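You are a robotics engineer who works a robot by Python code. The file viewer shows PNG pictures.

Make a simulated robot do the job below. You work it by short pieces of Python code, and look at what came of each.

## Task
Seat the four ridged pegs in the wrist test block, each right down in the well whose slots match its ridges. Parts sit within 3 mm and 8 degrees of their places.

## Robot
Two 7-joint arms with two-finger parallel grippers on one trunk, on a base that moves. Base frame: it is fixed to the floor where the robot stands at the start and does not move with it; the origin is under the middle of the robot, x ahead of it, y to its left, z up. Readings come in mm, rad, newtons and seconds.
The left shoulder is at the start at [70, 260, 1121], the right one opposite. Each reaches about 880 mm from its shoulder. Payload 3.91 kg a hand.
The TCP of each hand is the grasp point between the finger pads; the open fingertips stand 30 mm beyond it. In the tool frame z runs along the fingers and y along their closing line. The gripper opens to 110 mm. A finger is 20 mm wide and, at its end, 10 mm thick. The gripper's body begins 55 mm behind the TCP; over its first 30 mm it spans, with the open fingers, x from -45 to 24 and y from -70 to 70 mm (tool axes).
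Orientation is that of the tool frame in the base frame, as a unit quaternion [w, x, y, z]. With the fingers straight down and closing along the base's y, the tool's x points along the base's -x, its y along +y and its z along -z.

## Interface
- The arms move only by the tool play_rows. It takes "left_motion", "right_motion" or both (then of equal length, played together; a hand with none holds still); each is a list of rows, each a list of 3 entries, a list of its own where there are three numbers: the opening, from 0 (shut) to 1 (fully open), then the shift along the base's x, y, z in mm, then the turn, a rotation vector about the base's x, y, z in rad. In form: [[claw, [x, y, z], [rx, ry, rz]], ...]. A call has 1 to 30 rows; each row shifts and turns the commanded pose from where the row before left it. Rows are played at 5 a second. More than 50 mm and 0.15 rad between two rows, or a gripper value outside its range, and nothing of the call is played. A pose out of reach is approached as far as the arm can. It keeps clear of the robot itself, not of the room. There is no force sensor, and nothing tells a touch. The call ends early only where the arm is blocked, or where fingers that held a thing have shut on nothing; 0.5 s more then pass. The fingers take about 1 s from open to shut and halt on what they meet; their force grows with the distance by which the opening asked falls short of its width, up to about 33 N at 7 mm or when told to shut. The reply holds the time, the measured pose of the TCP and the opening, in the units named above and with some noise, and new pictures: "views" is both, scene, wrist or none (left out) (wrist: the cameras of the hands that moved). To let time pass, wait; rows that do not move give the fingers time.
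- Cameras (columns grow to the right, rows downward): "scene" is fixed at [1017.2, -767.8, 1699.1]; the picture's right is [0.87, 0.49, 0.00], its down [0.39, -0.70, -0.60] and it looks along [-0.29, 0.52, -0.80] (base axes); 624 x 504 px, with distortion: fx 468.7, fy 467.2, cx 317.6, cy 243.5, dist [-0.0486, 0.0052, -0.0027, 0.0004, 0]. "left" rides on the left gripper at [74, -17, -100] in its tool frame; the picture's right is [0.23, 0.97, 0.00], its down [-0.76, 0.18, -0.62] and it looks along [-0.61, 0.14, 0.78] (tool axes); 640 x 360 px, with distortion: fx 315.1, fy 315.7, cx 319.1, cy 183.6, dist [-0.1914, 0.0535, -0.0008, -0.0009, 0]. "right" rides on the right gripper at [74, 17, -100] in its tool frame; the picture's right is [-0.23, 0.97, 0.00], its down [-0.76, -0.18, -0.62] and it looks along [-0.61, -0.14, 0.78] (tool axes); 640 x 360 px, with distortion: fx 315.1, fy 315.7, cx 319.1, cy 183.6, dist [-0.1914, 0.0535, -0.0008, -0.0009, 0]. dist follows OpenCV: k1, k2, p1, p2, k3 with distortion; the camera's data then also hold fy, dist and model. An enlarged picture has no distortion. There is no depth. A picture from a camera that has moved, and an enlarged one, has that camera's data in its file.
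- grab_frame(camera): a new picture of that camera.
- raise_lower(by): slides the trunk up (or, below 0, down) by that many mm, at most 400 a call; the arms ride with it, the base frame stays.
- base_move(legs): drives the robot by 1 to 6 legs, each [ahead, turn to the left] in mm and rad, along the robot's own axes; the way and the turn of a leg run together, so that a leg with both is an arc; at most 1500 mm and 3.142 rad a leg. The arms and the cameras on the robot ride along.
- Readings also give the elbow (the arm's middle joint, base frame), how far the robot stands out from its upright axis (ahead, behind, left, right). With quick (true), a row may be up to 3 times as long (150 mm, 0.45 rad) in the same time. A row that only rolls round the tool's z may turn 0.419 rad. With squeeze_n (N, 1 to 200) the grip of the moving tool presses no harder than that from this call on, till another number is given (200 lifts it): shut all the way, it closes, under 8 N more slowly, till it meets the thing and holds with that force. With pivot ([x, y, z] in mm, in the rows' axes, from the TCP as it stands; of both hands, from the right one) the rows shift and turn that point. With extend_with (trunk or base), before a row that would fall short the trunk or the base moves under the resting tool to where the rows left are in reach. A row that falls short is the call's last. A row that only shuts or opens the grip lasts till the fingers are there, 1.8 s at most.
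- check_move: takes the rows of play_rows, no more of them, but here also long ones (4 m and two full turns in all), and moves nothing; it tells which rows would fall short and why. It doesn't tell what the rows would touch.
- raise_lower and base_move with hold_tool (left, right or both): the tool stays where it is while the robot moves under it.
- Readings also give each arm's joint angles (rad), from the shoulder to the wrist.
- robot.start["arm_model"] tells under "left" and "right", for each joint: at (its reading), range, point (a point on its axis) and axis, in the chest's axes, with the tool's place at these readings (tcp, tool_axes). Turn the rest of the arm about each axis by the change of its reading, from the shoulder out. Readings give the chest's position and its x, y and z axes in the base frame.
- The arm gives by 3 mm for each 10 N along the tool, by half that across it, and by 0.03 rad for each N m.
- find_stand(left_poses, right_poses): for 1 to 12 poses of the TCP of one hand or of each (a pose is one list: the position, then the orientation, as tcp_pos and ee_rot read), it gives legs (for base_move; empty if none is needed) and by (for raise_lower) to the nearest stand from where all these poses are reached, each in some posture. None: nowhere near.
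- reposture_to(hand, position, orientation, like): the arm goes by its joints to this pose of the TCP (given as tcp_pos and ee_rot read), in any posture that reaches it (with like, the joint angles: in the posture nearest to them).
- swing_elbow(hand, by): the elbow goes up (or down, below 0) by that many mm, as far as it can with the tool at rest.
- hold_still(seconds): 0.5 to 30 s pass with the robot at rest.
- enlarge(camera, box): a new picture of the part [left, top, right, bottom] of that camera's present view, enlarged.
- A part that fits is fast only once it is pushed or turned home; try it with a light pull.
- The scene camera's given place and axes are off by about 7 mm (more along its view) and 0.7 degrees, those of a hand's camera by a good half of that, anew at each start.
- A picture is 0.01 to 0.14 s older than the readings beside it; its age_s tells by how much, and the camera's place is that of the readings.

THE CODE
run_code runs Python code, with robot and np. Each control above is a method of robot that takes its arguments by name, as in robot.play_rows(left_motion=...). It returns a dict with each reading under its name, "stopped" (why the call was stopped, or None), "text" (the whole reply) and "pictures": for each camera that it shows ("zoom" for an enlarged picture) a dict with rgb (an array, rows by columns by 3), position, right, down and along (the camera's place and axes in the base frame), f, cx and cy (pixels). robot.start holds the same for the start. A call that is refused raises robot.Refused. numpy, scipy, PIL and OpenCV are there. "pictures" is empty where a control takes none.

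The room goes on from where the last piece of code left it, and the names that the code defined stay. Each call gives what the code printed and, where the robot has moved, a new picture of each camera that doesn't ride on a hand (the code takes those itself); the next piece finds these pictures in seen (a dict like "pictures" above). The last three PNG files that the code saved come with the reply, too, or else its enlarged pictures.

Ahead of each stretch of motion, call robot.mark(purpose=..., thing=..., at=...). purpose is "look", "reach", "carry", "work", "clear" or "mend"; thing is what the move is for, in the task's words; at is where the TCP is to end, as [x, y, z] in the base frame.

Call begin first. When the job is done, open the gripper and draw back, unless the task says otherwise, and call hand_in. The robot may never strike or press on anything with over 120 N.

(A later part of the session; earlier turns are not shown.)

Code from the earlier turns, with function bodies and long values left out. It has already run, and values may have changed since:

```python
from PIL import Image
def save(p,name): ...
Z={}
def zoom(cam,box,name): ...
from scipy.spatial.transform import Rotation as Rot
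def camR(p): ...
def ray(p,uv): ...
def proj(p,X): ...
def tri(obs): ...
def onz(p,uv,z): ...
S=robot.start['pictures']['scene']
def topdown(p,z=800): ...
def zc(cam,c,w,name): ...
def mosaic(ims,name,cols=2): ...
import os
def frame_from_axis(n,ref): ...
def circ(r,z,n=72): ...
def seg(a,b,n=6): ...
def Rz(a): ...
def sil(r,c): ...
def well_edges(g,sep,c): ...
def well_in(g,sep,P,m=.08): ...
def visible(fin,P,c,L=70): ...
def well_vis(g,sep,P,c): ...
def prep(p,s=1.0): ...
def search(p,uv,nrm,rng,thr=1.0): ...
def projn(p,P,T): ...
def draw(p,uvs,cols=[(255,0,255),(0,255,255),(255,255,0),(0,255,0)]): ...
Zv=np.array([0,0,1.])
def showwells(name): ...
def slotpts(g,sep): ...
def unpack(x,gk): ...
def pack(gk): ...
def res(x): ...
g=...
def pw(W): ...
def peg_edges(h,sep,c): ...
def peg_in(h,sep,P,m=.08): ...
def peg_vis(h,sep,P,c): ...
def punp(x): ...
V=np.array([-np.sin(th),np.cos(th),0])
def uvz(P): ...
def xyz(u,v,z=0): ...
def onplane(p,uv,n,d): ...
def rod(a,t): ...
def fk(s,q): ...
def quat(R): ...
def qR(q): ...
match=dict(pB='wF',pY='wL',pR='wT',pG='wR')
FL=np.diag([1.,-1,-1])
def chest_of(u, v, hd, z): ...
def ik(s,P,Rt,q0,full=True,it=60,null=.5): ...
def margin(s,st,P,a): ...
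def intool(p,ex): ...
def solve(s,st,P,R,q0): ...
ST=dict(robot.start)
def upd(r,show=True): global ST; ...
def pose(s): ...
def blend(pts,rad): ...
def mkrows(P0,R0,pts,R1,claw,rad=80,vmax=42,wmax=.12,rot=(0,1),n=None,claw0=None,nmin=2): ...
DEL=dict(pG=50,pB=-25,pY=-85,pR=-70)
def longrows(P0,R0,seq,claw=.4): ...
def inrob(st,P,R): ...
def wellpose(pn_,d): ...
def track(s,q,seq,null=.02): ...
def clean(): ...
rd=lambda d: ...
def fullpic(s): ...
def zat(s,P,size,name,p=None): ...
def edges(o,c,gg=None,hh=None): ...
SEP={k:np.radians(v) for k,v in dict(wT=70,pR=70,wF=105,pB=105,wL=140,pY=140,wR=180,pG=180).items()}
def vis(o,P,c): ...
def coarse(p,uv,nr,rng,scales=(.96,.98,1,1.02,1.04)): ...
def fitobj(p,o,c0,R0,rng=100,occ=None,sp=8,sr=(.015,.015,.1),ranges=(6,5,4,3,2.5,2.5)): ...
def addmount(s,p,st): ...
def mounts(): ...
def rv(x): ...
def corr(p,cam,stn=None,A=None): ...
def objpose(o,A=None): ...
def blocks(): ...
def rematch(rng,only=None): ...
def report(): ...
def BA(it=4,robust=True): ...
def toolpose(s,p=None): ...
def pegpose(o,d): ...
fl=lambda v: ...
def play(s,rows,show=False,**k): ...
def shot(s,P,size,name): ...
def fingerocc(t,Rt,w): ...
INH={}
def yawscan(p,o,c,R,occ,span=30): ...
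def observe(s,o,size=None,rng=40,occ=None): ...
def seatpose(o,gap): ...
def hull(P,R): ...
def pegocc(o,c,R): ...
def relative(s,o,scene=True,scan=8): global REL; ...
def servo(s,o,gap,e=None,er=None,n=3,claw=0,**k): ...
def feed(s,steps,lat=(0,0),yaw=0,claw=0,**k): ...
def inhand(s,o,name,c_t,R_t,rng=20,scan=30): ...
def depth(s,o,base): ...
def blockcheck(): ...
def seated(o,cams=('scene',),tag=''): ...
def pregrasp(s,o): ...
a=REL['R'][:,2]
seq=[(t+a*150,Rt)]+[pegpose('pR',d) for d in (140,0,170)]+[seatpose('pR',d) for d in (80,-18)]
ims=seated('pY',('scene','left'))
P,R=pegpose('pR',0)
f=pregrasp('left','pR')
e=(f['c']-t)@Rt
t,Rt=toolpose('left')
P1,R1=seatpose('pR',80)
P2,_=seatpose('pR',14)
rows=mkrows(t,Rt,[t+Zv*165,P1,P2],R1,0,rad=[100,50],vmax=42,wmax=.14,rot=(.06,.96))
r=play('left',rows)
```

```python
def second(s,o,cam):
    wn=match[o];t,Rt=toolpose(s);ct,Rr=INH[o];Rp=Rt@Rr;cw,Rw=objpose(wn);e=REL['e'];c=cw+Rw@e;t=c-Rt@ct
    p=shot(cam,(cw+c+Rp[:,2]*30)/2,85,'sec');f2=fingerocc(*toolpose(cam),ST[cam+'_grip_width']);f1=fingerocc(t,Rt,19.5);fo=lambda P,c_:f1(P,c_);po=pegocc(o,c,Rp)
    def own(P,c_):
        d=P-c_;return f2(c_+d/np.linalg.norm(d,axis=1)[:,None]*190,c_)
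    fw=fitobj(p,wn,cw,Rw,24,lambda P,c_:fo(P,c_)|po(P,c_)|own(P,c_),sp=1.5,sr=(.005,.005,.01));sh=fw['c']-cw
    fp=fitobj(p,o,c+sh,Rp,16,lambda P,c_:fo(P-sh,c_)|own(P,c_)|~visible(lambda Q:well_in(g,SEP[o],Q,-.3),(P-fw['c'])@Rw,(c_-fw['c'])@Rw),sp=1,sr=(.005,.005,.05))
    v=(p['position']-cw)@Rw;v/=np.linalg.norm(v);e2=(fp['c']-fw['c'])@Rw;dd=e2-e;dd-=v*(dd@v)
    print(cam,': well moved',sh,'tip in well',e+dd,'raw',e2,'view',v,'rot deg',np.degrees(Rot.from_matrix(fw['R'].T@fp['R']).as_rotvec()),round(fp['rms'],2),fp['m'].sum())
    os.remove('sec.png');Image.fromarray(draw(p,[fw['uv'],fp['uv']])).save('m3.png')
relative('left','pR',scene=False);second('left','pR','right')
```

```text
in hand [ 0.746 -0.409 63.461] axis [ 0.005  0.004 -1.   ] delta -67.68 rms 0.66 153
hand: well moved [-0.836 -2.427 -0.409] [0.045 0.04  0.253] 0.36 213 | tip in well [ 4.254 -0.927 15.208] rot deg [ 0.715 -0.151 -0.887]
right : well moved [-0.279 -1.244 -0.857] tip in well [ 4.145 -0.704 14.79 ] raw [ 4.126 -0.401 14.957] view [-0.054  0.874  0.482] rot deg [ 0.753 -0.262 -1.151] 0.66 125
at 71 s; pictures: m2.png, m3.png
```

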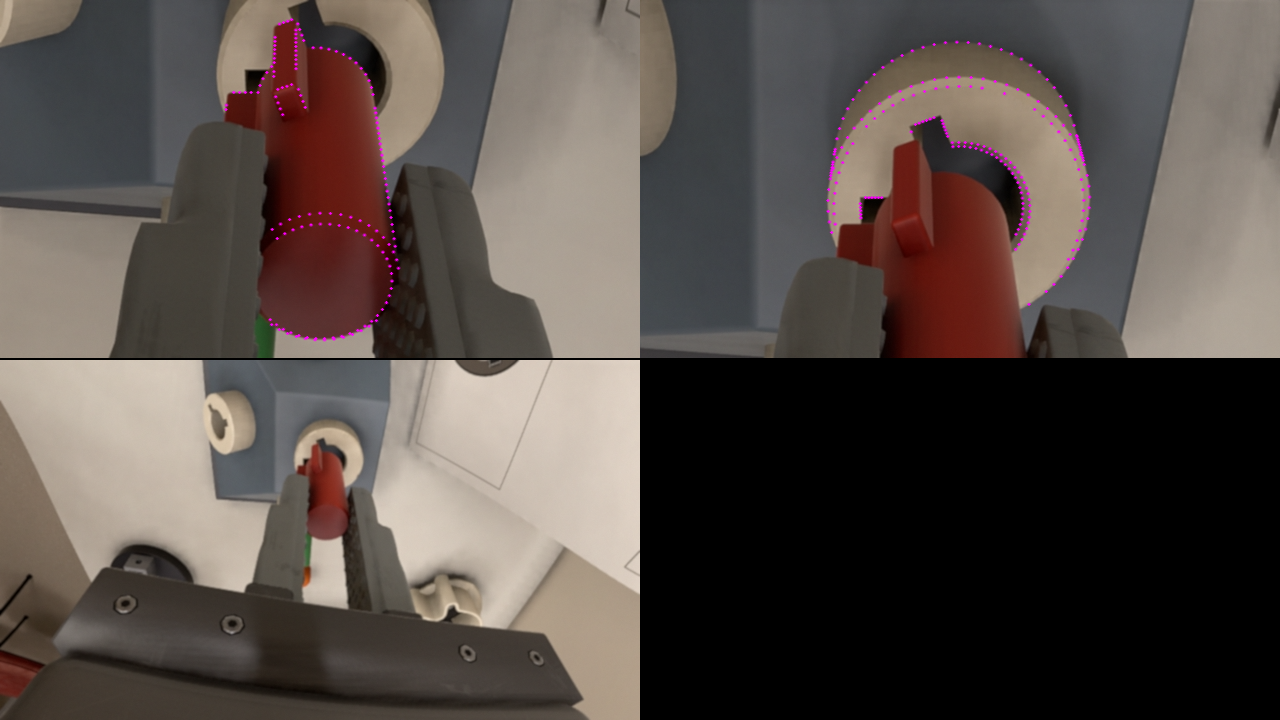

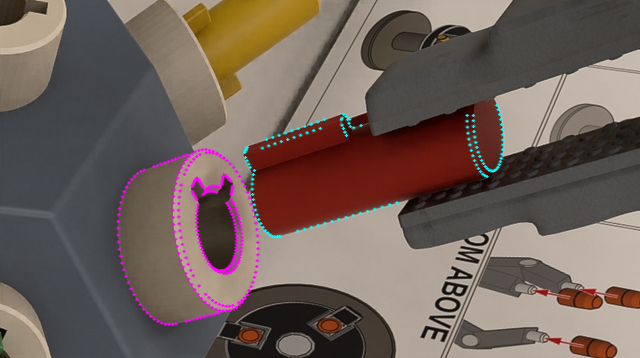

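```python
r=servo('left','pR',2.8,e=[4.17,-.75,15.0],er=np.radians([.6,-.15,-1.0]))
relative('left','pR',scene=False);second('left','pR','right')
```

```text
t 72.2 stopped None [850.9, -678.9, 959.4] grip 18.5 q [1.504, -0.279, -2.258, 0.654, -1.073, 0.468, 1.035] elbow uvz [ 880.615  -75.068 1301.   ] chest [315.0, -366.0, 1347.1]
in hand [ 0.898 -0.527 63.42 ] axis [ 0.003  0.006 -1.   ] delta -67.39 rms 0.65 153
hand: well moved [-1.095  0.002  0.141] [-0.039 -0.01   0.295] 0.42 212 | tip in well [-0.467  0.112  3.287] rot deg [ 0.154 -0.343 -0.326]
right : well moved [-0.318 -1.178 -0.79 ] tip in well [-0.695  0.399  2.741] raw [-0.733  1.004  3.075] view [-0.054  0.874  0.483] rot deg [ 0.171 -0.39   0.388] 0.8 130
at 72 s; pictures: scene, m2.png, m3.png
```

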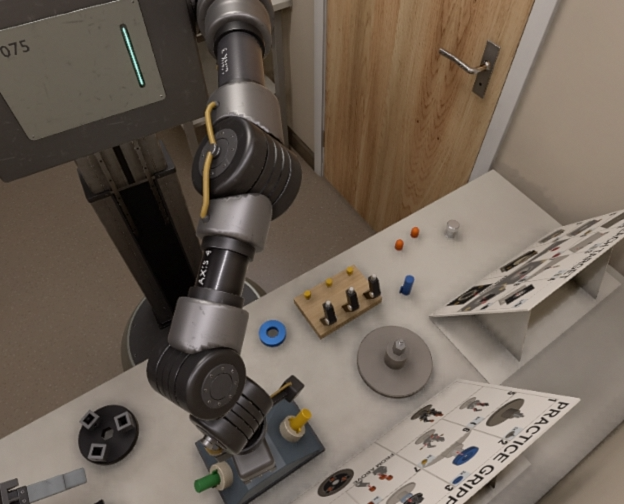

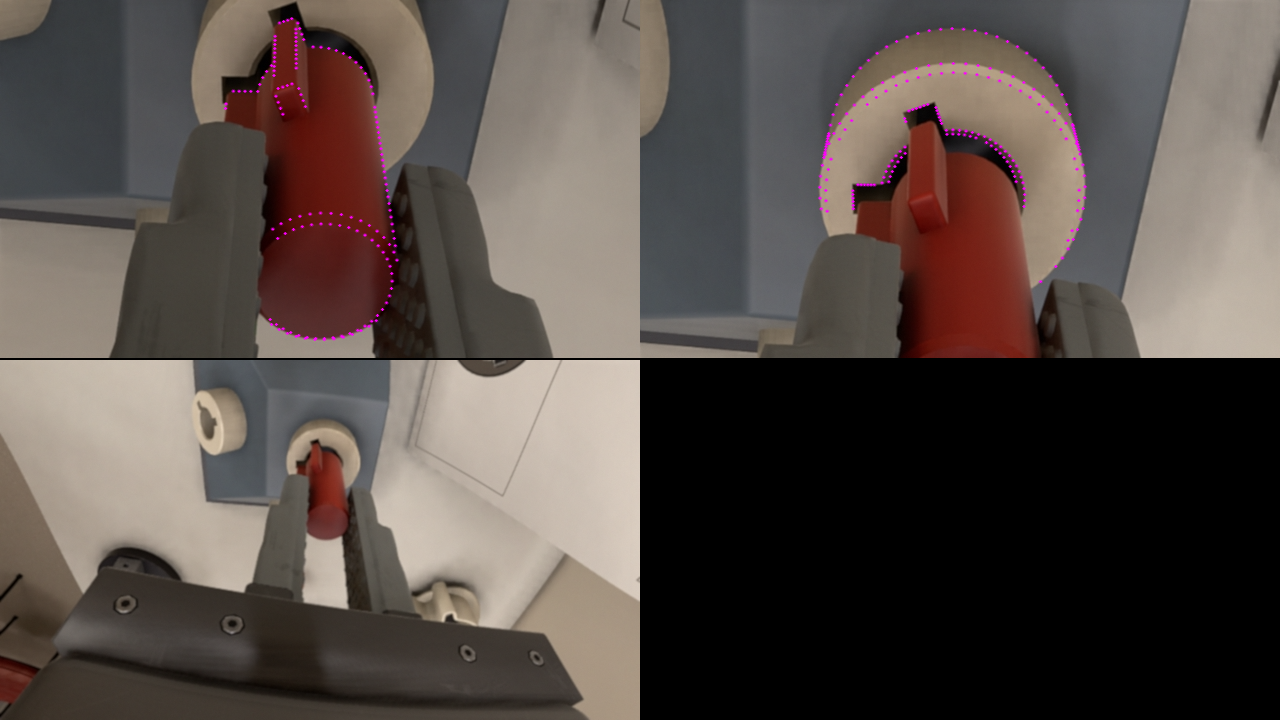

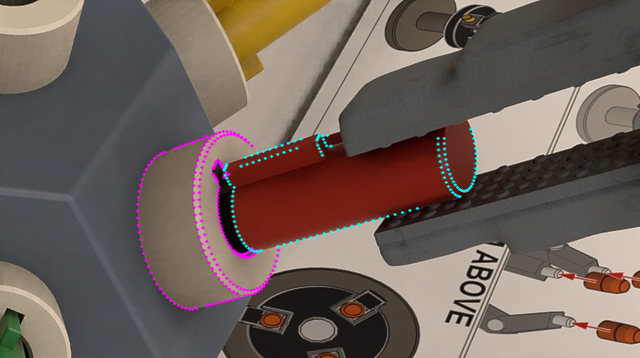

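```python
BASE=INH['pR']
r=feed('left',[1,1.5,2,2.2],lat=(.62,-.35))
e=depth('left','pR',BASE);REL['e']=e;second('left','pR','right')
```

```text
t 73.4 stopped None [851.5, -678.0, 952.5] grip 18.5 q [1.489, -0.288, -2.274, 0.628, -1.065, 0.478, 1.028] elbow uvz [ 875.169  -79.342 1298.9  ] chest [315.0, -366.0, 1347.0]
well in tool [ 0.816 -0.929 59.902] peg in tool [ 0.895 -0.555 63.454] tip in well [-0.308 -0.226 -3.552] rms 0.4 0.77
right : well moved [-0.224 -1.189 -0.893] tip in well [-0.495 -0.064 -3.865] raw [-0.489 -0.166 -3.921] view [-0.054  0.874  0.483] rot deg [ 0.034 -0.481  0.17 ] 0.57 95
at 73 s; pictures: scene, m2.png, m3.png
```

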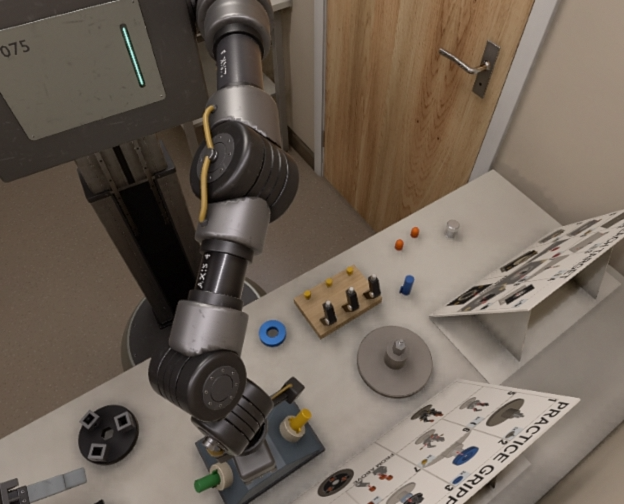

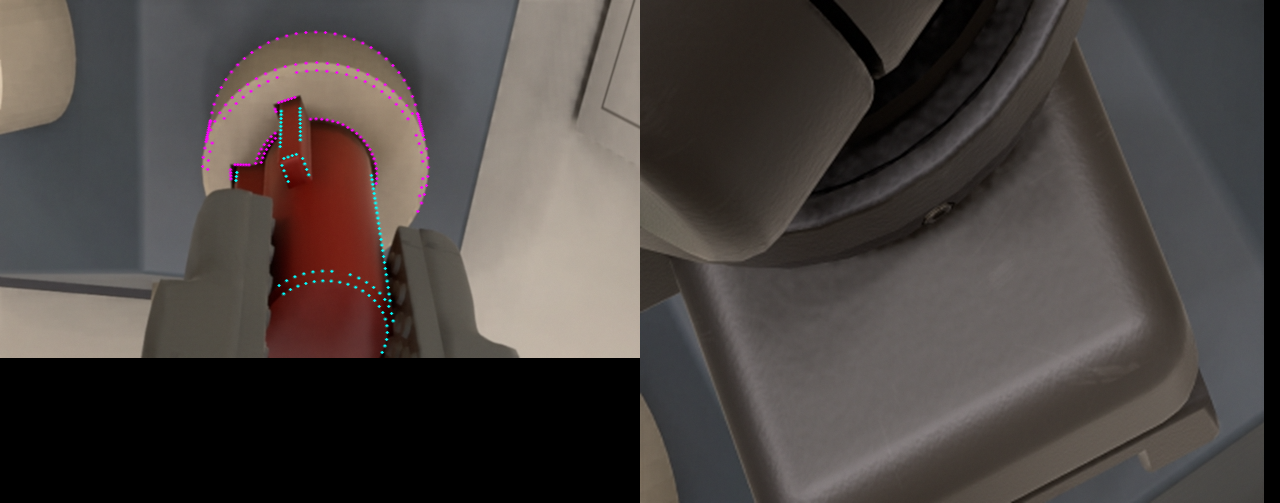

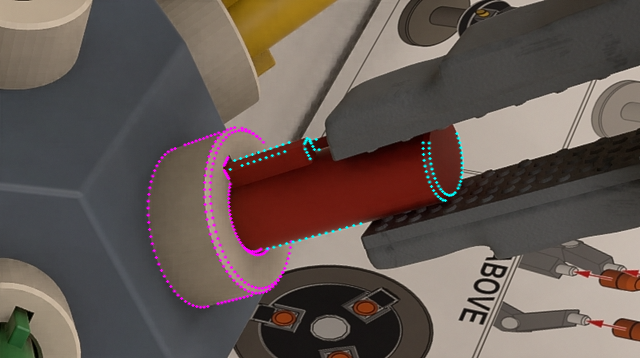

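```python
robot.mark(purpose='work',thing='red ridged peg',at=fl(seatpose('pR',-18)[0]))
r=feed('left',[3,4,4,3,2,1.5],lat=(.45,.1))
e=depth('left','pR',BASE);REL['e']=e;second('left','pR','right')
t,Rt=toolpose('left')
for dl in (-20,-42,-64):
    DEL['pB']=dl;INH['pB']=(np.array([0,0,63.]),(Rz(np.radians(dl))@FL).T)
    seq=[(t+Zv*90,Rt)]+[pegpose('pB',d) for d in (150,0,160)]+[seatpose('pB',d) for d in (50,-22,40)]
    print(dl,robot.check_move(left_motion=longrows(t,Rt,seq))['text']);hull(*pegpose('pB',0))
print([uvz(tri([(corr(Z['r2'],'right'),a),(corr(Z['s2'],'scene'),b)])[0]) for a,b in [((368,347),(371,173)),((459,357),(453,124))]],uvz(objpose('pB')[0]))
```

```text
t 74.8 stopped None [851.3, -677.4, 938.7] grip 18.5 q [1.45, -0.309, -2.314, 0.567, -1.042, 0.504, 1.018] elbow uvz [ 873.793  -83.653 1283.1  ] chest [312.9, -367.1, 1346.9]
well in tool [ 0.843 -0.913 45.958] peg in tool [ 0.866 -0.485 63.49 ] tip in well [ -0.344  -0.206 -17.532] rms 0.43 0.8
right : well moved [ 0.502 -0.215  0.934] tip in well [ -0.451  -0.102 -17.73 ] raw [ -0.437  -0.331 -17.858] view [-0.051  0.872  0.487] rot deg [ 0.133 -0.41   0.888] 0.65 73
-20 every row is in reach
[-45, -70, -55] [957.442 160.488 918.975]
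[-45, 70, -55] [967.079 300.156 918.975]
[24, -70, -55] [888.606 165.237 918.975]
[24, 70, -55] [898.242 304.905 918.975]
[95, -45, -80] [819.495 195.065 943.975]
[95, 45, -80] [825.69  284.851 943.975]
-42 every row is in reach
[-45, -70, -55] [927.203 150.786 918.975]
[-45, 70, -55] [988.459 276.674 918.975]
[24, -70, -55] [865.159 180.976 918.975]
[24, 70, -55] [926.414 306.864 918.975]
[95, -45, -80] [812.254 234.521 943.975]
[95, 45, -80] [851.632 315.449 943.975]
-64 every row is in reach
[-45, -70, -55] [895.532 153.118 918.975]
[-45, 70, -55] [999.486 246.893 918.975]
[24, -70, -55] [849.315 204.352 918.975]
[24, 70, -55] [953.268 298.127 918.975]
[95, -45, -80] [820.321 273.817 943.975]
[95, 45, -80] [887.148 334.101 943.975]
[array([898.408,  91.839, 913.43 ]), array([896.033, 146.838, 911.322])] [917.367 233.419 800.975]
at 75 s; pictures: scene, m2.png, m3.png
```

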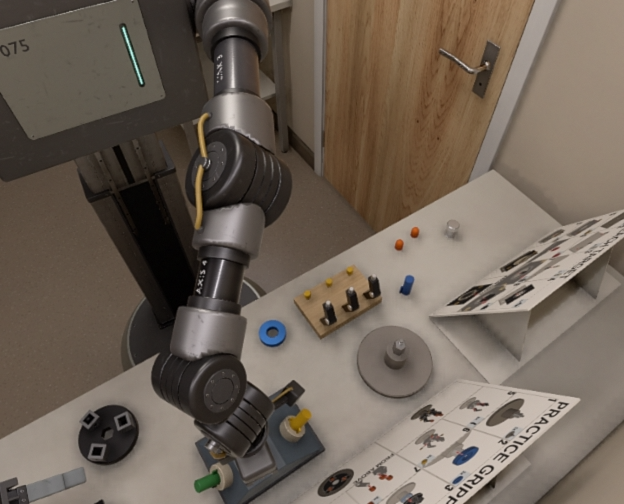

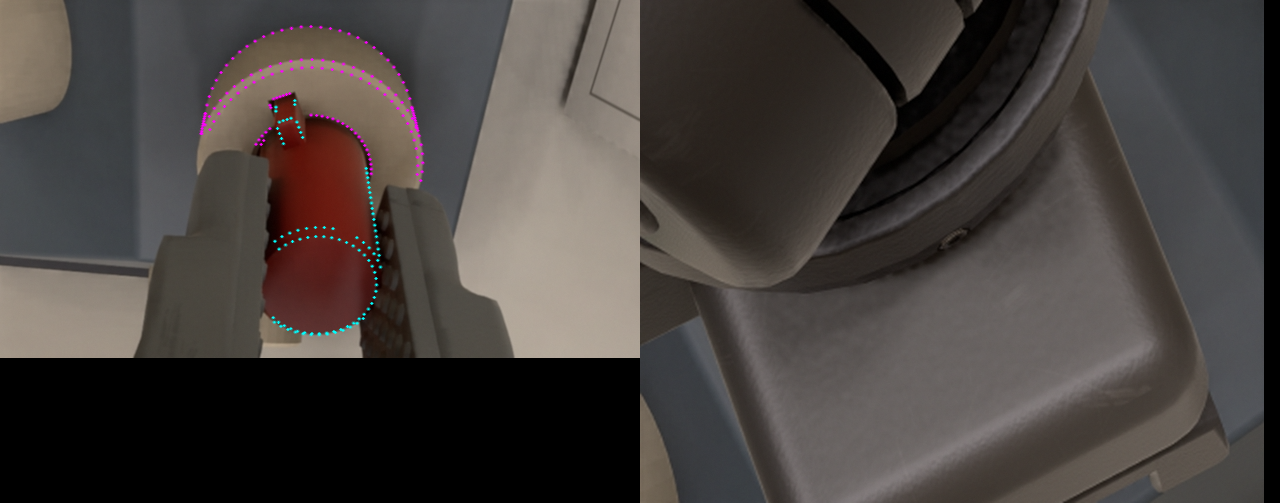

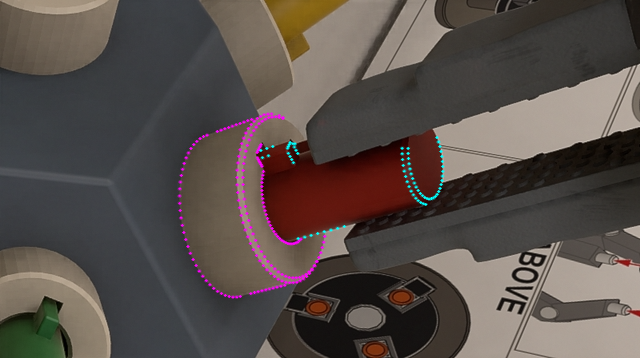

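```python
dl=-86;DEL['pB']=dl;INH['pB']=(np.array([0,0,63.]),(Rz(np.radians(dl))@FL).T)
t,Rt=toolpose('left')
seq=[(t+Zv*90,Rt)]+[pegpose('pB',d) for d in (150,0,160)]+[seatpose('pB',d) for d in (50,-22,40)]
c=robot.check_move(left_motion=longrows(t,Rt,seq))['text'];print(c);hull(*pegpose('pB',0));hull(*seatpose('pB',-18))
robot.mark(purpose='clear',thing='red ridged peg',at=fl(t+Zv*55))
r=play('left',[[.4,[0,0,0],[0,0,0]]]+mkrows(t,Rt,[t+Zv*55],Rt,.4,vmax=26))
ims=seated('pR',('left',))
if 'every row' in c:
    P,R=pegpose('pB',0);t,Rt=toolpose('left')
    robot.mark(purpose='reach',thing='blue ridged peg',at=fl(P))
    r=play('left',mkrows(t,Rt,[P+Zv*140,P+Zv*28],R,.4,rad=70,vmax=42,rot=(0,.8)))
    ims+=seated('pR')
    if r: f=pregrasp('left','pB')
mosaic(ims,'m3')
```

```text
every row is in reach
[-45, -70, -55] [867.041 167.145 918.975]
[-45, 70, -55] [998.554 215.15  918.975]
[24, -70, -55] [843.382 231.962 918.975]
[24, 70, -55] [974.894 279.966 918.975]
[95, -45, -80] [842.521 307.23  943.975]
[95, 45, -80] [927.064 338.09  943.975]
[-45, -70, -55] [ 897.299 -127.87   909.788]
[-45, 70, -55] [ 877.383 -264.474  886.497]
[24, -70, -55] [ 945.133 -142.924  957.183]
[24, 70, -55] [ 925.217 -279.529  933.892]
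[95, -45, -80] [ 973.134 -183.249 1019.479]
[95, 45, -80] [ 960.331 -271.067 1004.506]
t 76.6 stopped None [851.3, -680.4, 989.8] grip 44.4 q [1.564, -0.253, -2.194, 0.723, -1.127, 0.442, 1.038] elbow uvz [ 886.417  -63.633 1327.7  ] chest [314.2, -366.2, 1347.5]
pR left tip in well [ -0.86    0.297 -17.86 ] top [-0.496 -0.145 36.816] rot [0.511 0.364 0.535] rms 0.65 0.74 152 well moved [-2.117 -0.621  0.102]
t 80.5 stopped None [925.8, -212.0, 890.1] grip 44.4 q [1.44, 0.977, -2.124, 1.672, -0.918, -0.136, 1.087] elbow uvz [ 780.026  357.475 1303.2  ] chest [314.3, -366.2, 1347.5]
pR scene tip in well [  0.016   0.098 -17.531] top [-0.581 -0.047 37.145] rot [ 0.174 -0.659  0.649] rms 0.32 0.52 142 well moved [-0.228  0.121 -0.787]
peg in tool [-3.101 -3.276 90.384] [-1.139 -0.738 -1.291] [ 0.103 -0.013 -0.362] 0.7541176214451712 tool z [-0.001 -0.001 -1.   ]
at 80 s; pictures: scene, m2.png, m3.png
```

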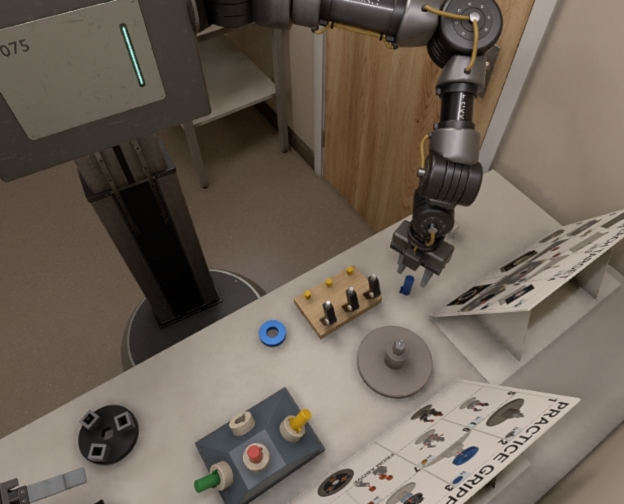

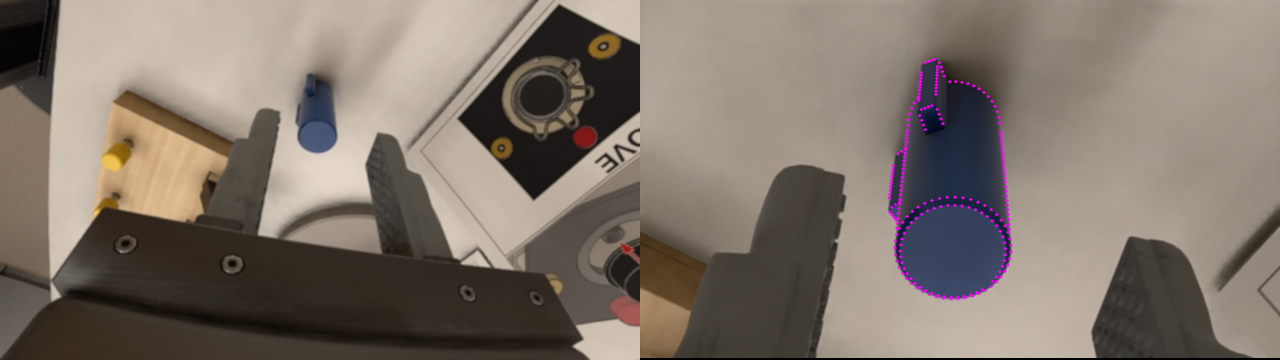

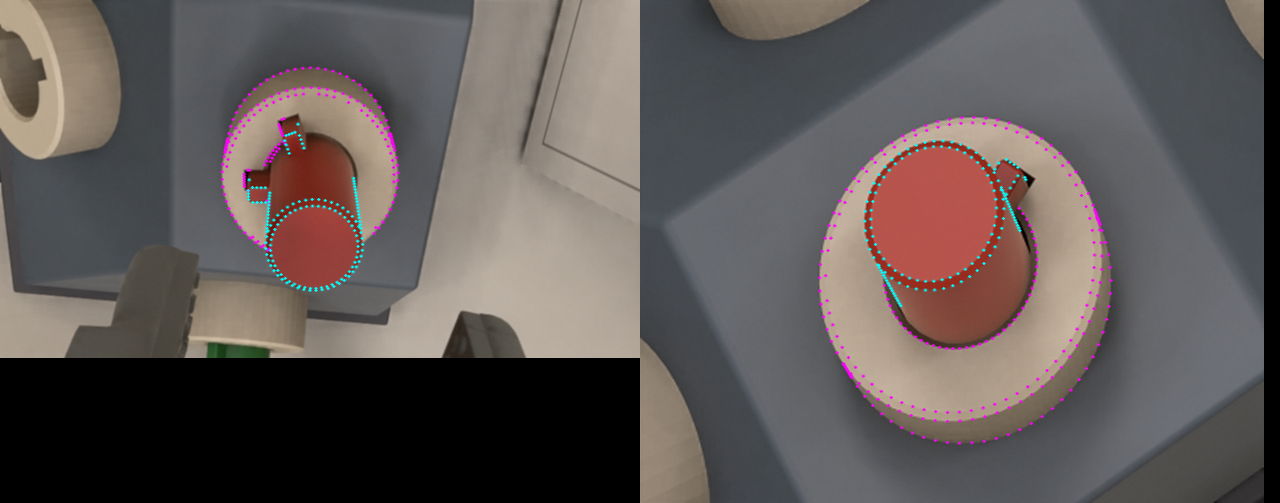

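```python
t,Rt=toolpose('left')
r=play('left',mkrows(t,Rt,[t+Rt@[-2.6,-2.9,26.8]],Rt,.32,n=4))
f=pregrasp('left','pB');t,Rt=toolpose('left');e=(f['c']-t)@Rt;DEPTH=0
if abs(e[1])<2 and abs(e[0])<3 and 61<e[2]<66:
    r=play('left',[[.26,fl(Rt@[e[0]*.6,e[1]*.8,0]),[0,0,0]],[0,[0,0,0],[0,0,0]]])
    im=inhand('left','pB','hB',np.array([e[0]*.4,0,e[2]-.5]),INH['pB'][1]);clean();mosaic([fullpic('left')['rgb'],im],'m3')
    t,Rt=toolpose('left');P1,R1=seatpose('pB',55);P2,_=seatpose('pB',14);print(uvz(P1),uvz(P2))
    rows=mkrows(t,Rt,[t+Zv*160,xyz(905,-90,1020),P1,P2],R1,0,rad=[70,70,25],vmax=42,wmax=.14,rot=(.25,.92));print(len(rows))
    print(robot.check_move(left_motion=rows)['text'])
    P,R=t.copy(),Rt.copy()
    for row in rows:
        P=P+row[1];R=rv(row[2])@R;print(uvz(P).round(),uvz(P+R@INH['pB'][0]).round())
```

```text
t 81.6 stopped None [920.6, -213.4, 865.1] grip 35.7 q [1.375, 0.948, -2.121, 1.628, -0.867, -0.154, 1.075] elbow uvz [ 786.266  352.143 1285.   ] chest [314.3, -366.2, 1347.5]
peg in tool [-0.009  0.822 65.021] [-1.113 -0.879 -0.523] [ 0.021  0.008 -0.574] 0.7365955019718455 tool z [ 0.001  0.002 -1.   ]
t 82.8 stopped None [920.9, -214.5, 865.2] grip 18.7 q [1.391, 0.937, -2.152, 1.627, -0.85, -0.143, 1.086] elbow uvz [ 788.631  345.599 1289.3  ] chest [314.4, -366.4, 1347.7]
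in hand [ 1.01  -0.24  64.283] axis [ 0.006 -0.001 -1.   ] delta -84.61 rms 0.72 149
[ 903.93  -206.333  941.702] [ 932.897 -205.611  912.696]
26
every row is in reach
[918. 230. 871.] [917. 231. 806.]
[918. 230. 886.] [917. 231. 822.]
[918. 230. 913.] [917. 231. 849.]
[918. 230. 939.] [917. 231. 875.]
[918. 230. 966.] [917. 231. 902.]
[918. 224. 992.] [917. 225. 927.]
[ 917.  207. 1012.] [916. 208. 948.]
[ 916.  183. 1022.] [917. 187. 958.]
[ 915.  157. 1024.] [919. 164. 960.]
[ 914.  130. 1024.] [920. 140. 960.]
[ 913.  104. 1023.] [923. 116. 961.]
[ 912.   77. 1023.] [925.  91. 961.]
[ 911.   51. 1022.] [927.  66. 962.]
[ 910.   24. 1022.] [930.  40. 963.]
[ 909.   -2. 1021.] [933.  14. 964.]
[ 907.  -29. 1021.] [935. -12. 965.]
[ 907.  -55. 1018.] [938. -40. 964.]
[ 906.  -81. 1012.] [940. -67. 960.]
[ 905. -106. 1004.] [943. -94. 953.]
[ 905. -130.  992.] [ 945. -120.  943.]
[ 904. -152.  978.] [ 947. -145.  931.]
[ 904. -174.  963.] [ 949. -170.  918.]
[ 905. -195.  948.] [ 952. -194.  903.]
[ 918. -206.  928.] [ 964. -205.  883.]
[ 929. -206.  916.] [ 976. -205.  872.]
[ 933. -206.  913.] [ 979. -204.  868.]
at 83 s; pictures: scene, m3.png
```

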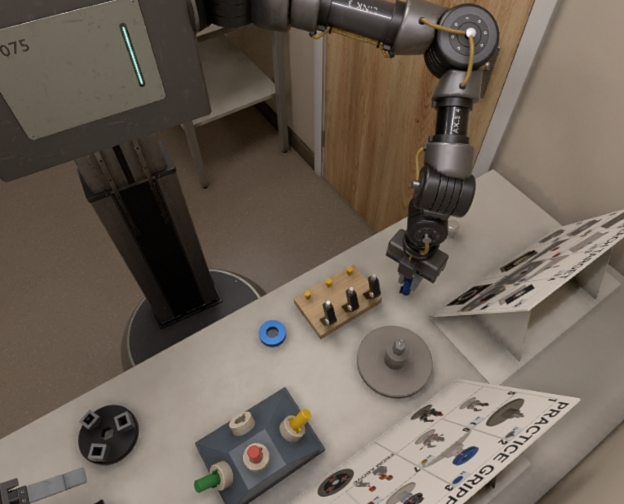

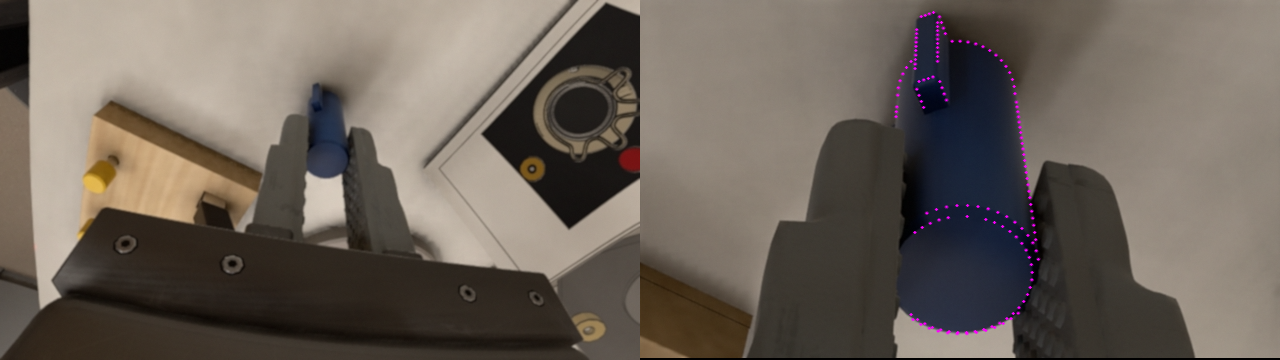

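```python
robot.mark(purpose='carry',thing='blue ridged peg',at=fl(seatpose('pB',-18)[0]))
rows=mkrows(t,Rt,[t+Zv*160,xyz(905,-90,1020),P1,P2],R1,0,rad=[70,70,25],vmax=42,wmax=.14,rot=(.17,.92))
r=play('left',rows)
if r: relative('left','pB')
```

```text
t 88.5 stopped None [735.9, -609.9, 914.7] grip 18.7 q [1.395, -0.316, -2.332, 1.625, -1.379, -0.878, 0.513] elbow uvz [ 866.801  -82.535 1266.9  ] chest [313.9, -366.5, 1348.8]
in hand [ 0.911 -0.087 64.926] axis [ 0.    -0.001 -1.   ] delta -84.79 rms 0.76 140
hand: well moved [-0.05  -0.416 -0.137] [-0.104  0.077  0.043] 0.39 226 | tip in well [ 2.116 -0.37  14.304] rot deg [-0.302 -0.053 -0.031]
scene: well moved [-0.004  0.04   0.249] tip in well [ 2.212 -0.282 14.416] view [ 0.251 -0.851  0.461] rot deg [-0.38  -0.087  1.867] 0.83 122
at 88 s; pictures: scene, m2.png
```

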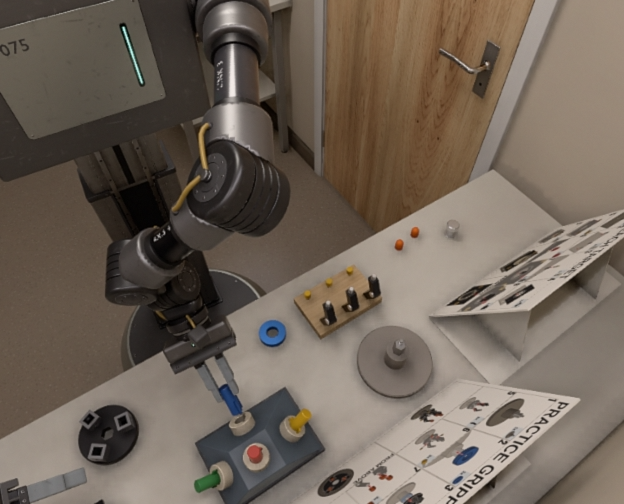

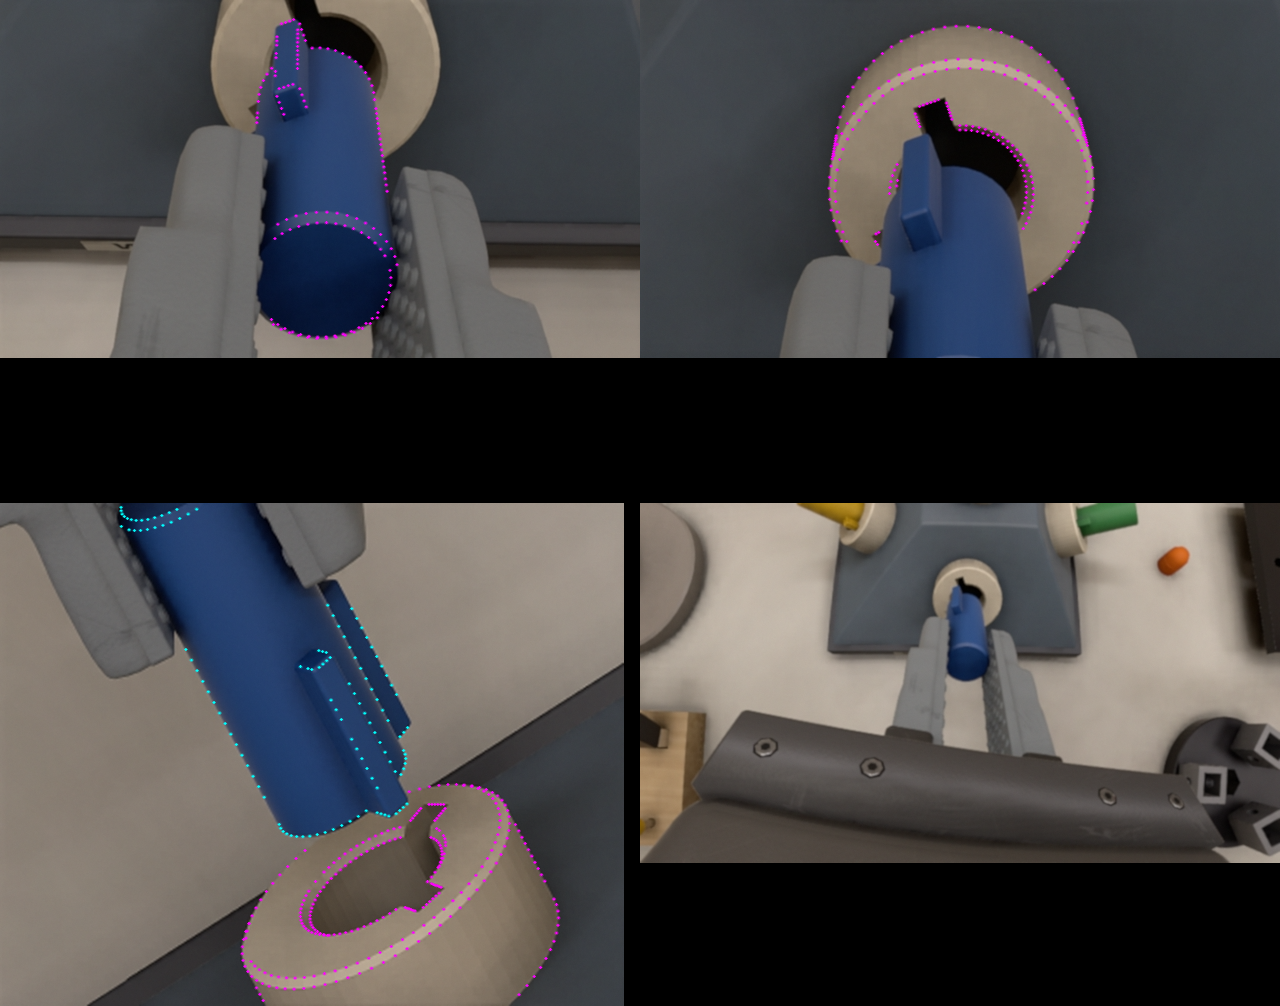

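```python
r=servo('left','pB',2.8,e=[2.17,-.33,14.4],er=np.radians([-.25,0,1.1]))
relative('left','pB')
```

```text
t 89.6 stopped None [742.3, -614.5, 904.7] grip 18.7 q [1.36, -0.272, -2.283, 1.581, -1.356, -0.911, 0.391] elbow uvz [ 870.579  -70.232 1253.3  ] chest [315.2, -365.1, 1348.0]
in hand [ 1.025 -0.146 64.864] axis [-0.001 -0.    -1.   ] delta -84.95 rms 0.72 141
hand: well moved [-1.155  0.136 -0.773] [-0.064 -0.001  0.516] 0.39 200 | tip in well [ 1.438 -0.098  2.818] rot deg [-0.07  -0.221 -1.358]
scene: well moved [ 0.118 -0.034  0.431] tip in well [1.56  0.024 2.977] view [ 0.251 -0.851  0.461] rot deg [-0.143 -0.185  0.615] 0.72 153
at 90 s; pictures: scene, m2.png
```

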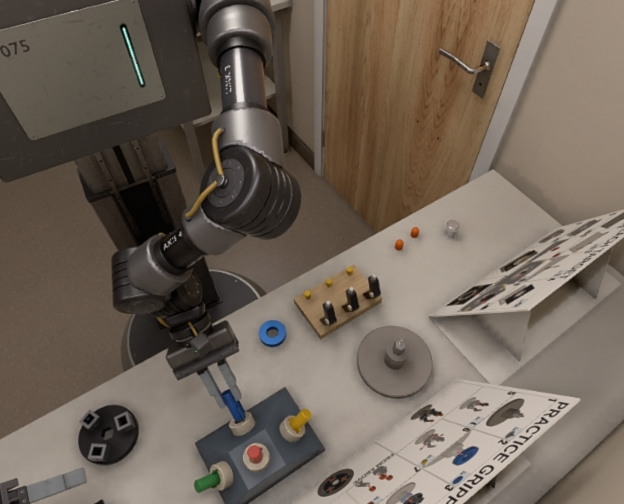

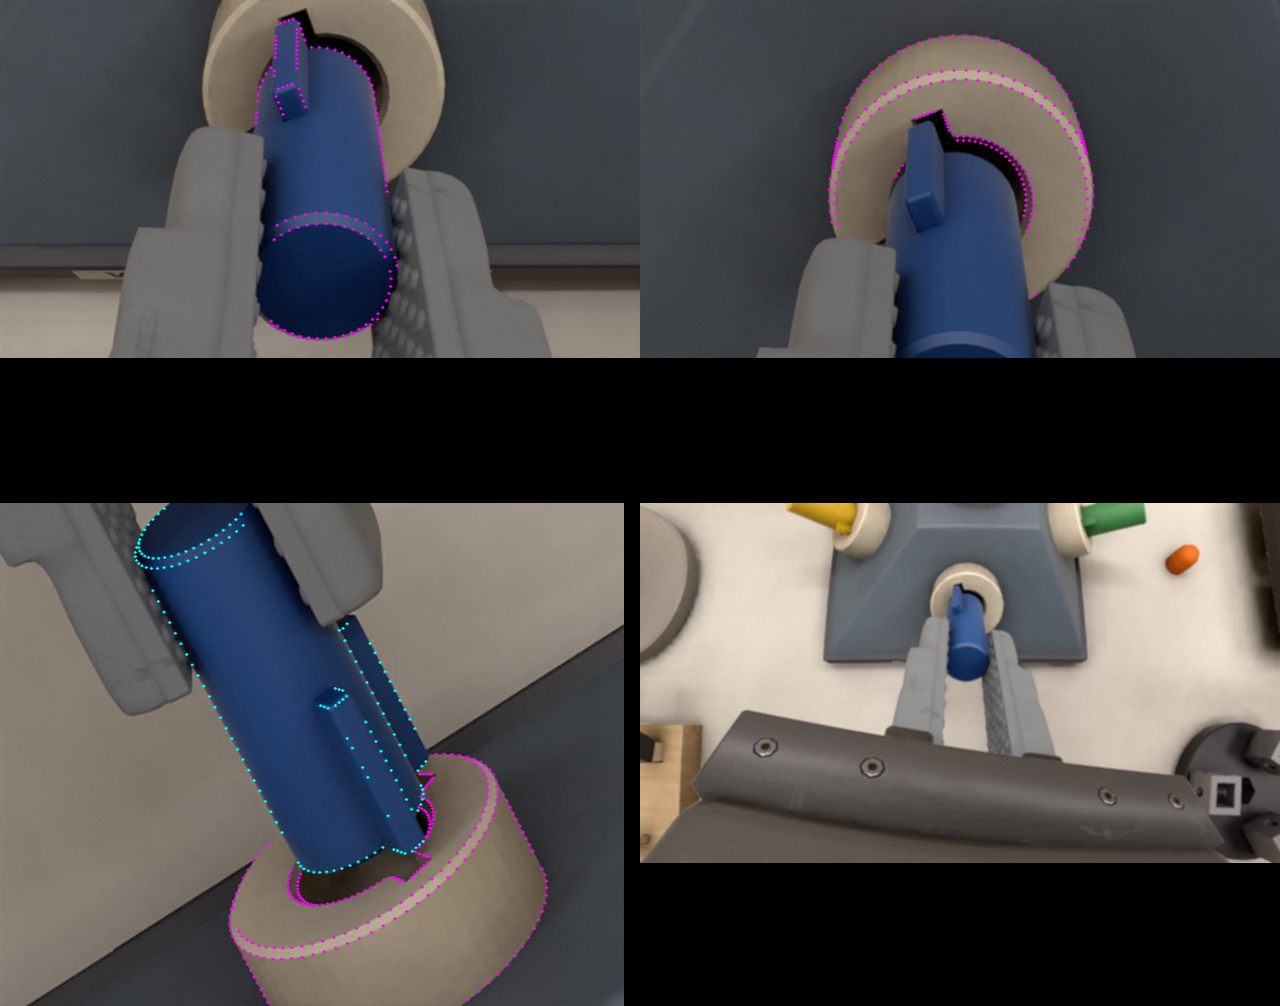

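```python
r=feed('left',[1.3],lat=(-1.5,0))
relative('left','pB');second('left','pB','right')
```

```text
t 90.0 stopped None [741.5, -615.1, 904.2] grip 18.7 q [1.358, -0.276, -2.285, 1.573, -1.351, -0.911, 0.384] elbow uvz [ 869.499  -73.153 1253.1  ] chest [315.3, -365.3, 1348.0]
in hand [ 1.036 -0.209 64.843] axis [-0.001  0.001 -1.   ] delta -84.71 rms 0.7 138
hand: well moved [-0.468 -1.875 -0.675] [-0.108 -0.055  0.167] 0.36 211 | tip in well [-0.282  0.291  1.785] rot deg [-0.021 -0.248 -1.323]
scene: well moved [-0.026  0.041  0.139] tip in well [-0.308  0.378  1.96 ] view [ 0.251 -0.851  0.461] rot deg [-0.086 -0.25   0.565] 0.71 149
right : well moved [ 0.069 -0.123  0.409] tip in well [-0.293  0.39   1.863] raw [-0.198  0.459  1.787] view [-0.679 -0.494  0.543] rot deg [-0.083 -0.293 -0.446] 0.76 61
at 90 s; pictures: scene, m2.png, m3.png
```

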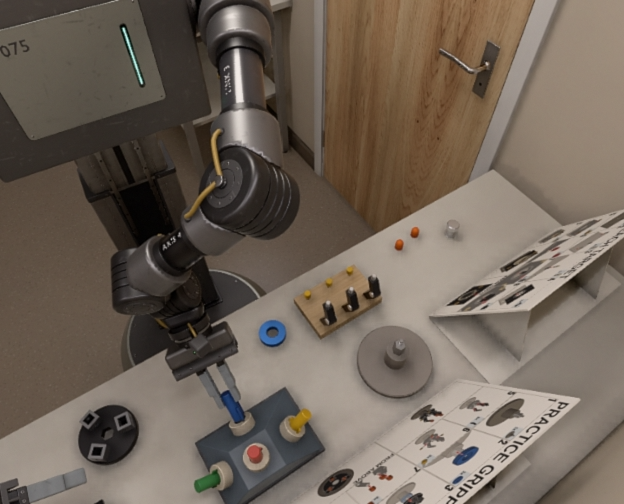

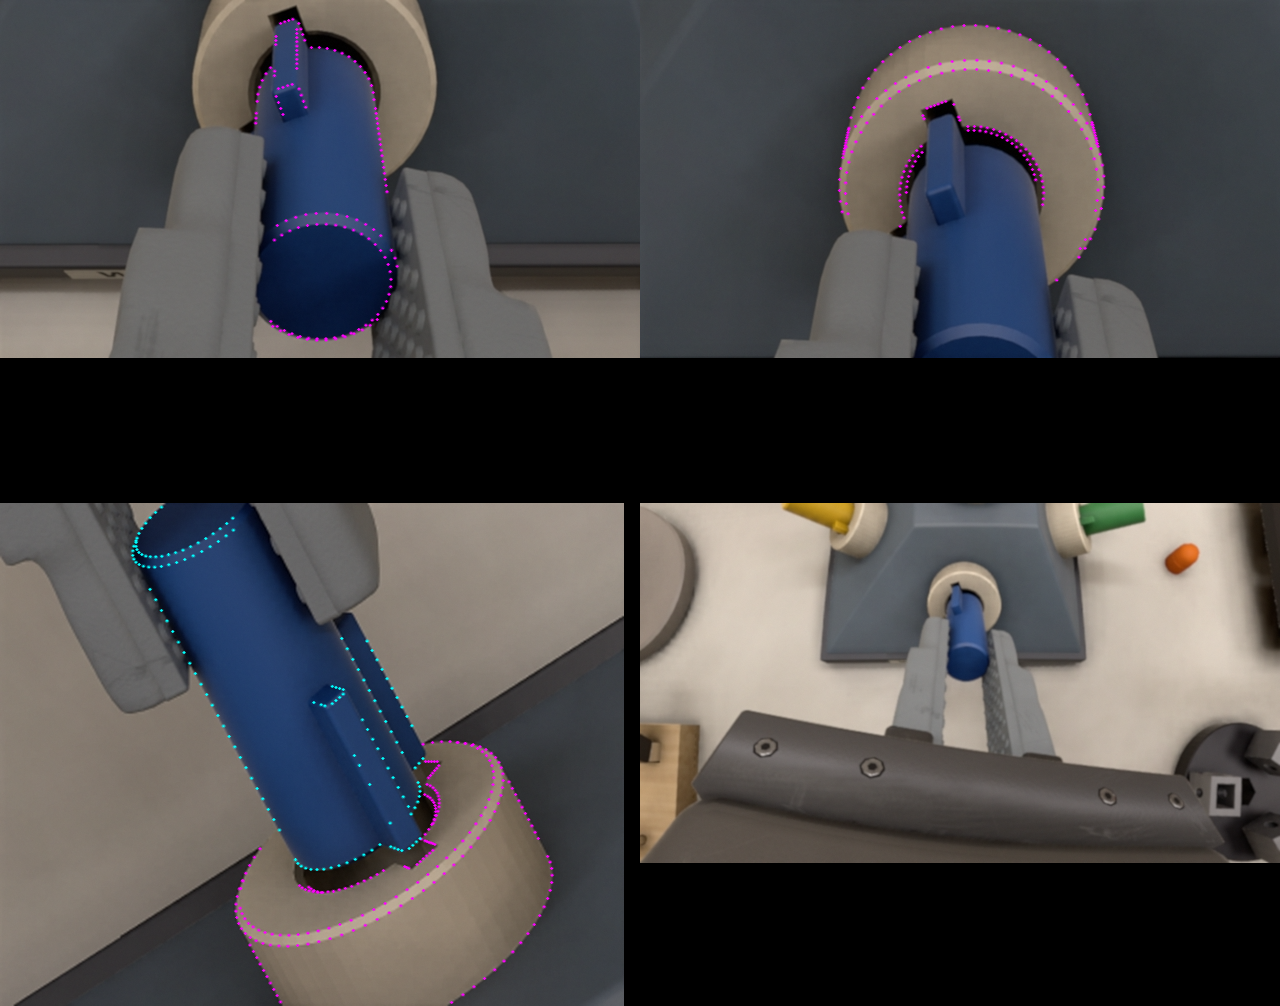

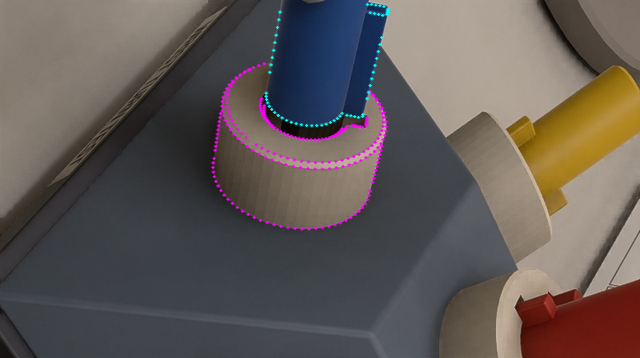

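```python
BASE=INH['pB']
r=feed('left',[.8,1.5,2,2],lat=(.25,-.35))
e=depth('left','pB',BASE)
if e[2]<-3:
    robot.mark(purpose='work',thing='blue ridged peg',at=fl(seatpose('pB',-18)[0]))
    r=feed('left',[3,4,4,3,1.8,1.2],lat=(-e[0]*.7,-e[1]*.7))
    e=depth('left','pB',BASE)
t,Rt=toolpose('left');a=REL['R'][:,2]
for end in [t+a*60+V*70+Zv*50,t+a*50+V*100+Zv*70]:
    print(robot.check_move(left_motion=mkrows(t,Rt,[t+a*55,end],Rt,.4,rad=20,vmax=30))['text'])
```

```text
t 91.3 stopped None [746.5, -619.4, 899.3] grip 18.7 q [1.326, -0.244, -2.248, 1.539, -1.332, -0.944, 0.305] elbow uvz [ 873.813  -60.798 1240.8  ] chest [314.7, -366.7, 1349.2]
well in tool [ 0.896 -0.699 58.624] peg in tool [ 1.121 -0.273 64.634] tip in well [-0.39  -0.254 -6.011] rms 0.39 0.92
t 92.8 stopped None [754.0, -621.6, 889.8] grip 18.7 q [1.279, -0.202, -2.196, 1.484, -1.288, -0.995, 0.176] elbow uvz [ 870.849  -45.898 1227.3  ] chest [312.6, -365.1, 1349.0]
well in tool [ 1.507 -0.553 46.692] peg in tool [ 0.878 -0.157 65.215] tip in well [ -0.282   0.513 -18.528] rms 0.42 0.8
every row is in reach
every row is in reach
at 93 s; pictures: scene, m2.png
```

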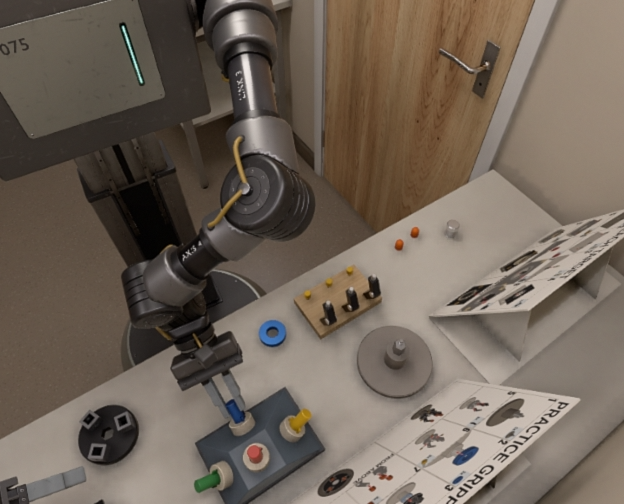

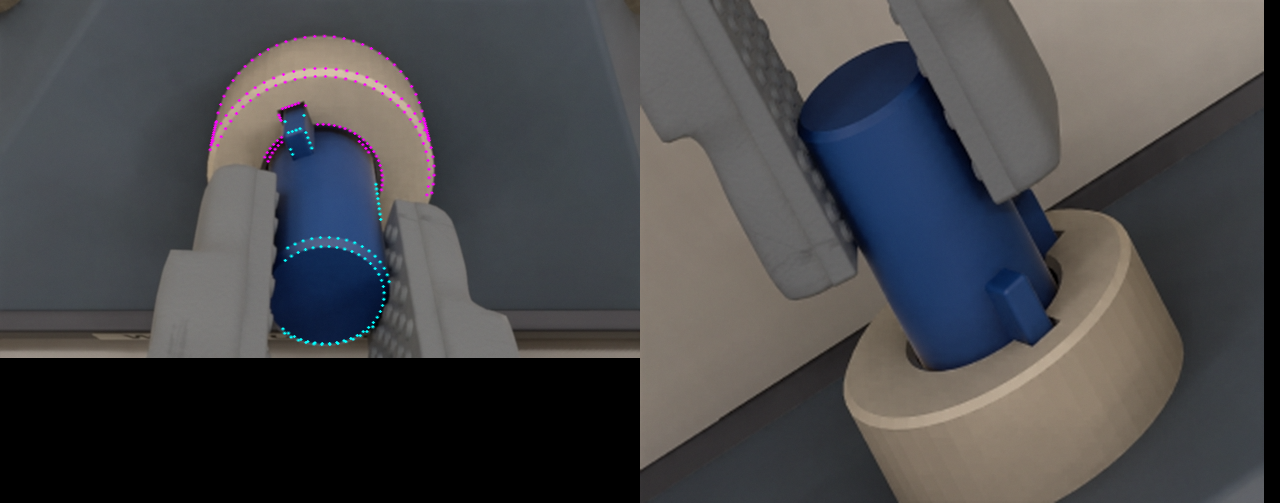

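```python
end=t+a*60+V*70+Zv*60
rows=[[.4,[0,0,0],[0,0,0]]]+mkrows(t,Rt,[t+a*58,end],Rt,.7,rad=20,vmax=28)
robot.mark(purpose='clear',thing='blue ridged peg',at=fl(end))
r=play('left',rows)
ims=[]
for o in ['pG','pY','pR','pB']: ims+=seated(o)
seated('pB',('right',));seated('pG',('right',))
now=fullpic('scene')
clean();mosaic(ims,'m2');mosaic([S['rgb'],now['rgb'],fullpic('left')['rgb'],fullpic('right')['rgb']],'m3')
```

```text
t 95.6 stopped None [749.5, -543.6, 990.5] grip 77.4 q [1.653, -0.333, -2.423, 2.056, -1.466, -0.785, 0.902] elbow uvz [ 875.622  -90.249 1355.4  ] chest [313.9, -365.4, 1348.1]
pG scene tip in well [  0.202  -0.516 -17.49 ] top [-0.709 -1.047 37.18 ] rot [ 0.55  -0.916 -1.138] rms 0.38 0.71 133 well moved [0.049 0.002 0.138]
pY scene tip in well [ -0.389   0.12  -17.733] top [-1.628 -0.166 36.931] rot [ 0.295 -1.291 -0.575] rms 0.45 0.86 145 well moved [ 0.035 -0.037  0.2  ]
pR scene tip in well [  0.016   0.086 -17.615] top [-0.577 -0.062 37.061] rot [ 0.144 -0.655  0.717] rms 0.3 0.57 142 well moved [-0.202  0.109 -0.62 ]
pB scene tip in well [  0.015  -0.167 -17.491] top [-0.19   0.293 37.186] rot [-0.466 -0.197 -1.181] rms 0.42 0.68 139 well moved [ 0.291 -0.143  0.903]
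pB right tip in well [  0.043   0.438 -18.008] top [-0.003  0.631 36.671] rot [-0.237 -0.03   0.175] rms 0.42 0.81 36 well moved [ 0.542 -1.057 -0.227]
pG right tip in well [ -0.15   -0.364 -17.235] top [-0.959 -0.915 37.436] rot [ 0.58  -0.879 -0.841] rms 0.51 0.47 143 well moved [ 0.389 -1.038 -0.533]
at 96 s; pictures: scene, m2.png, m3.png
```

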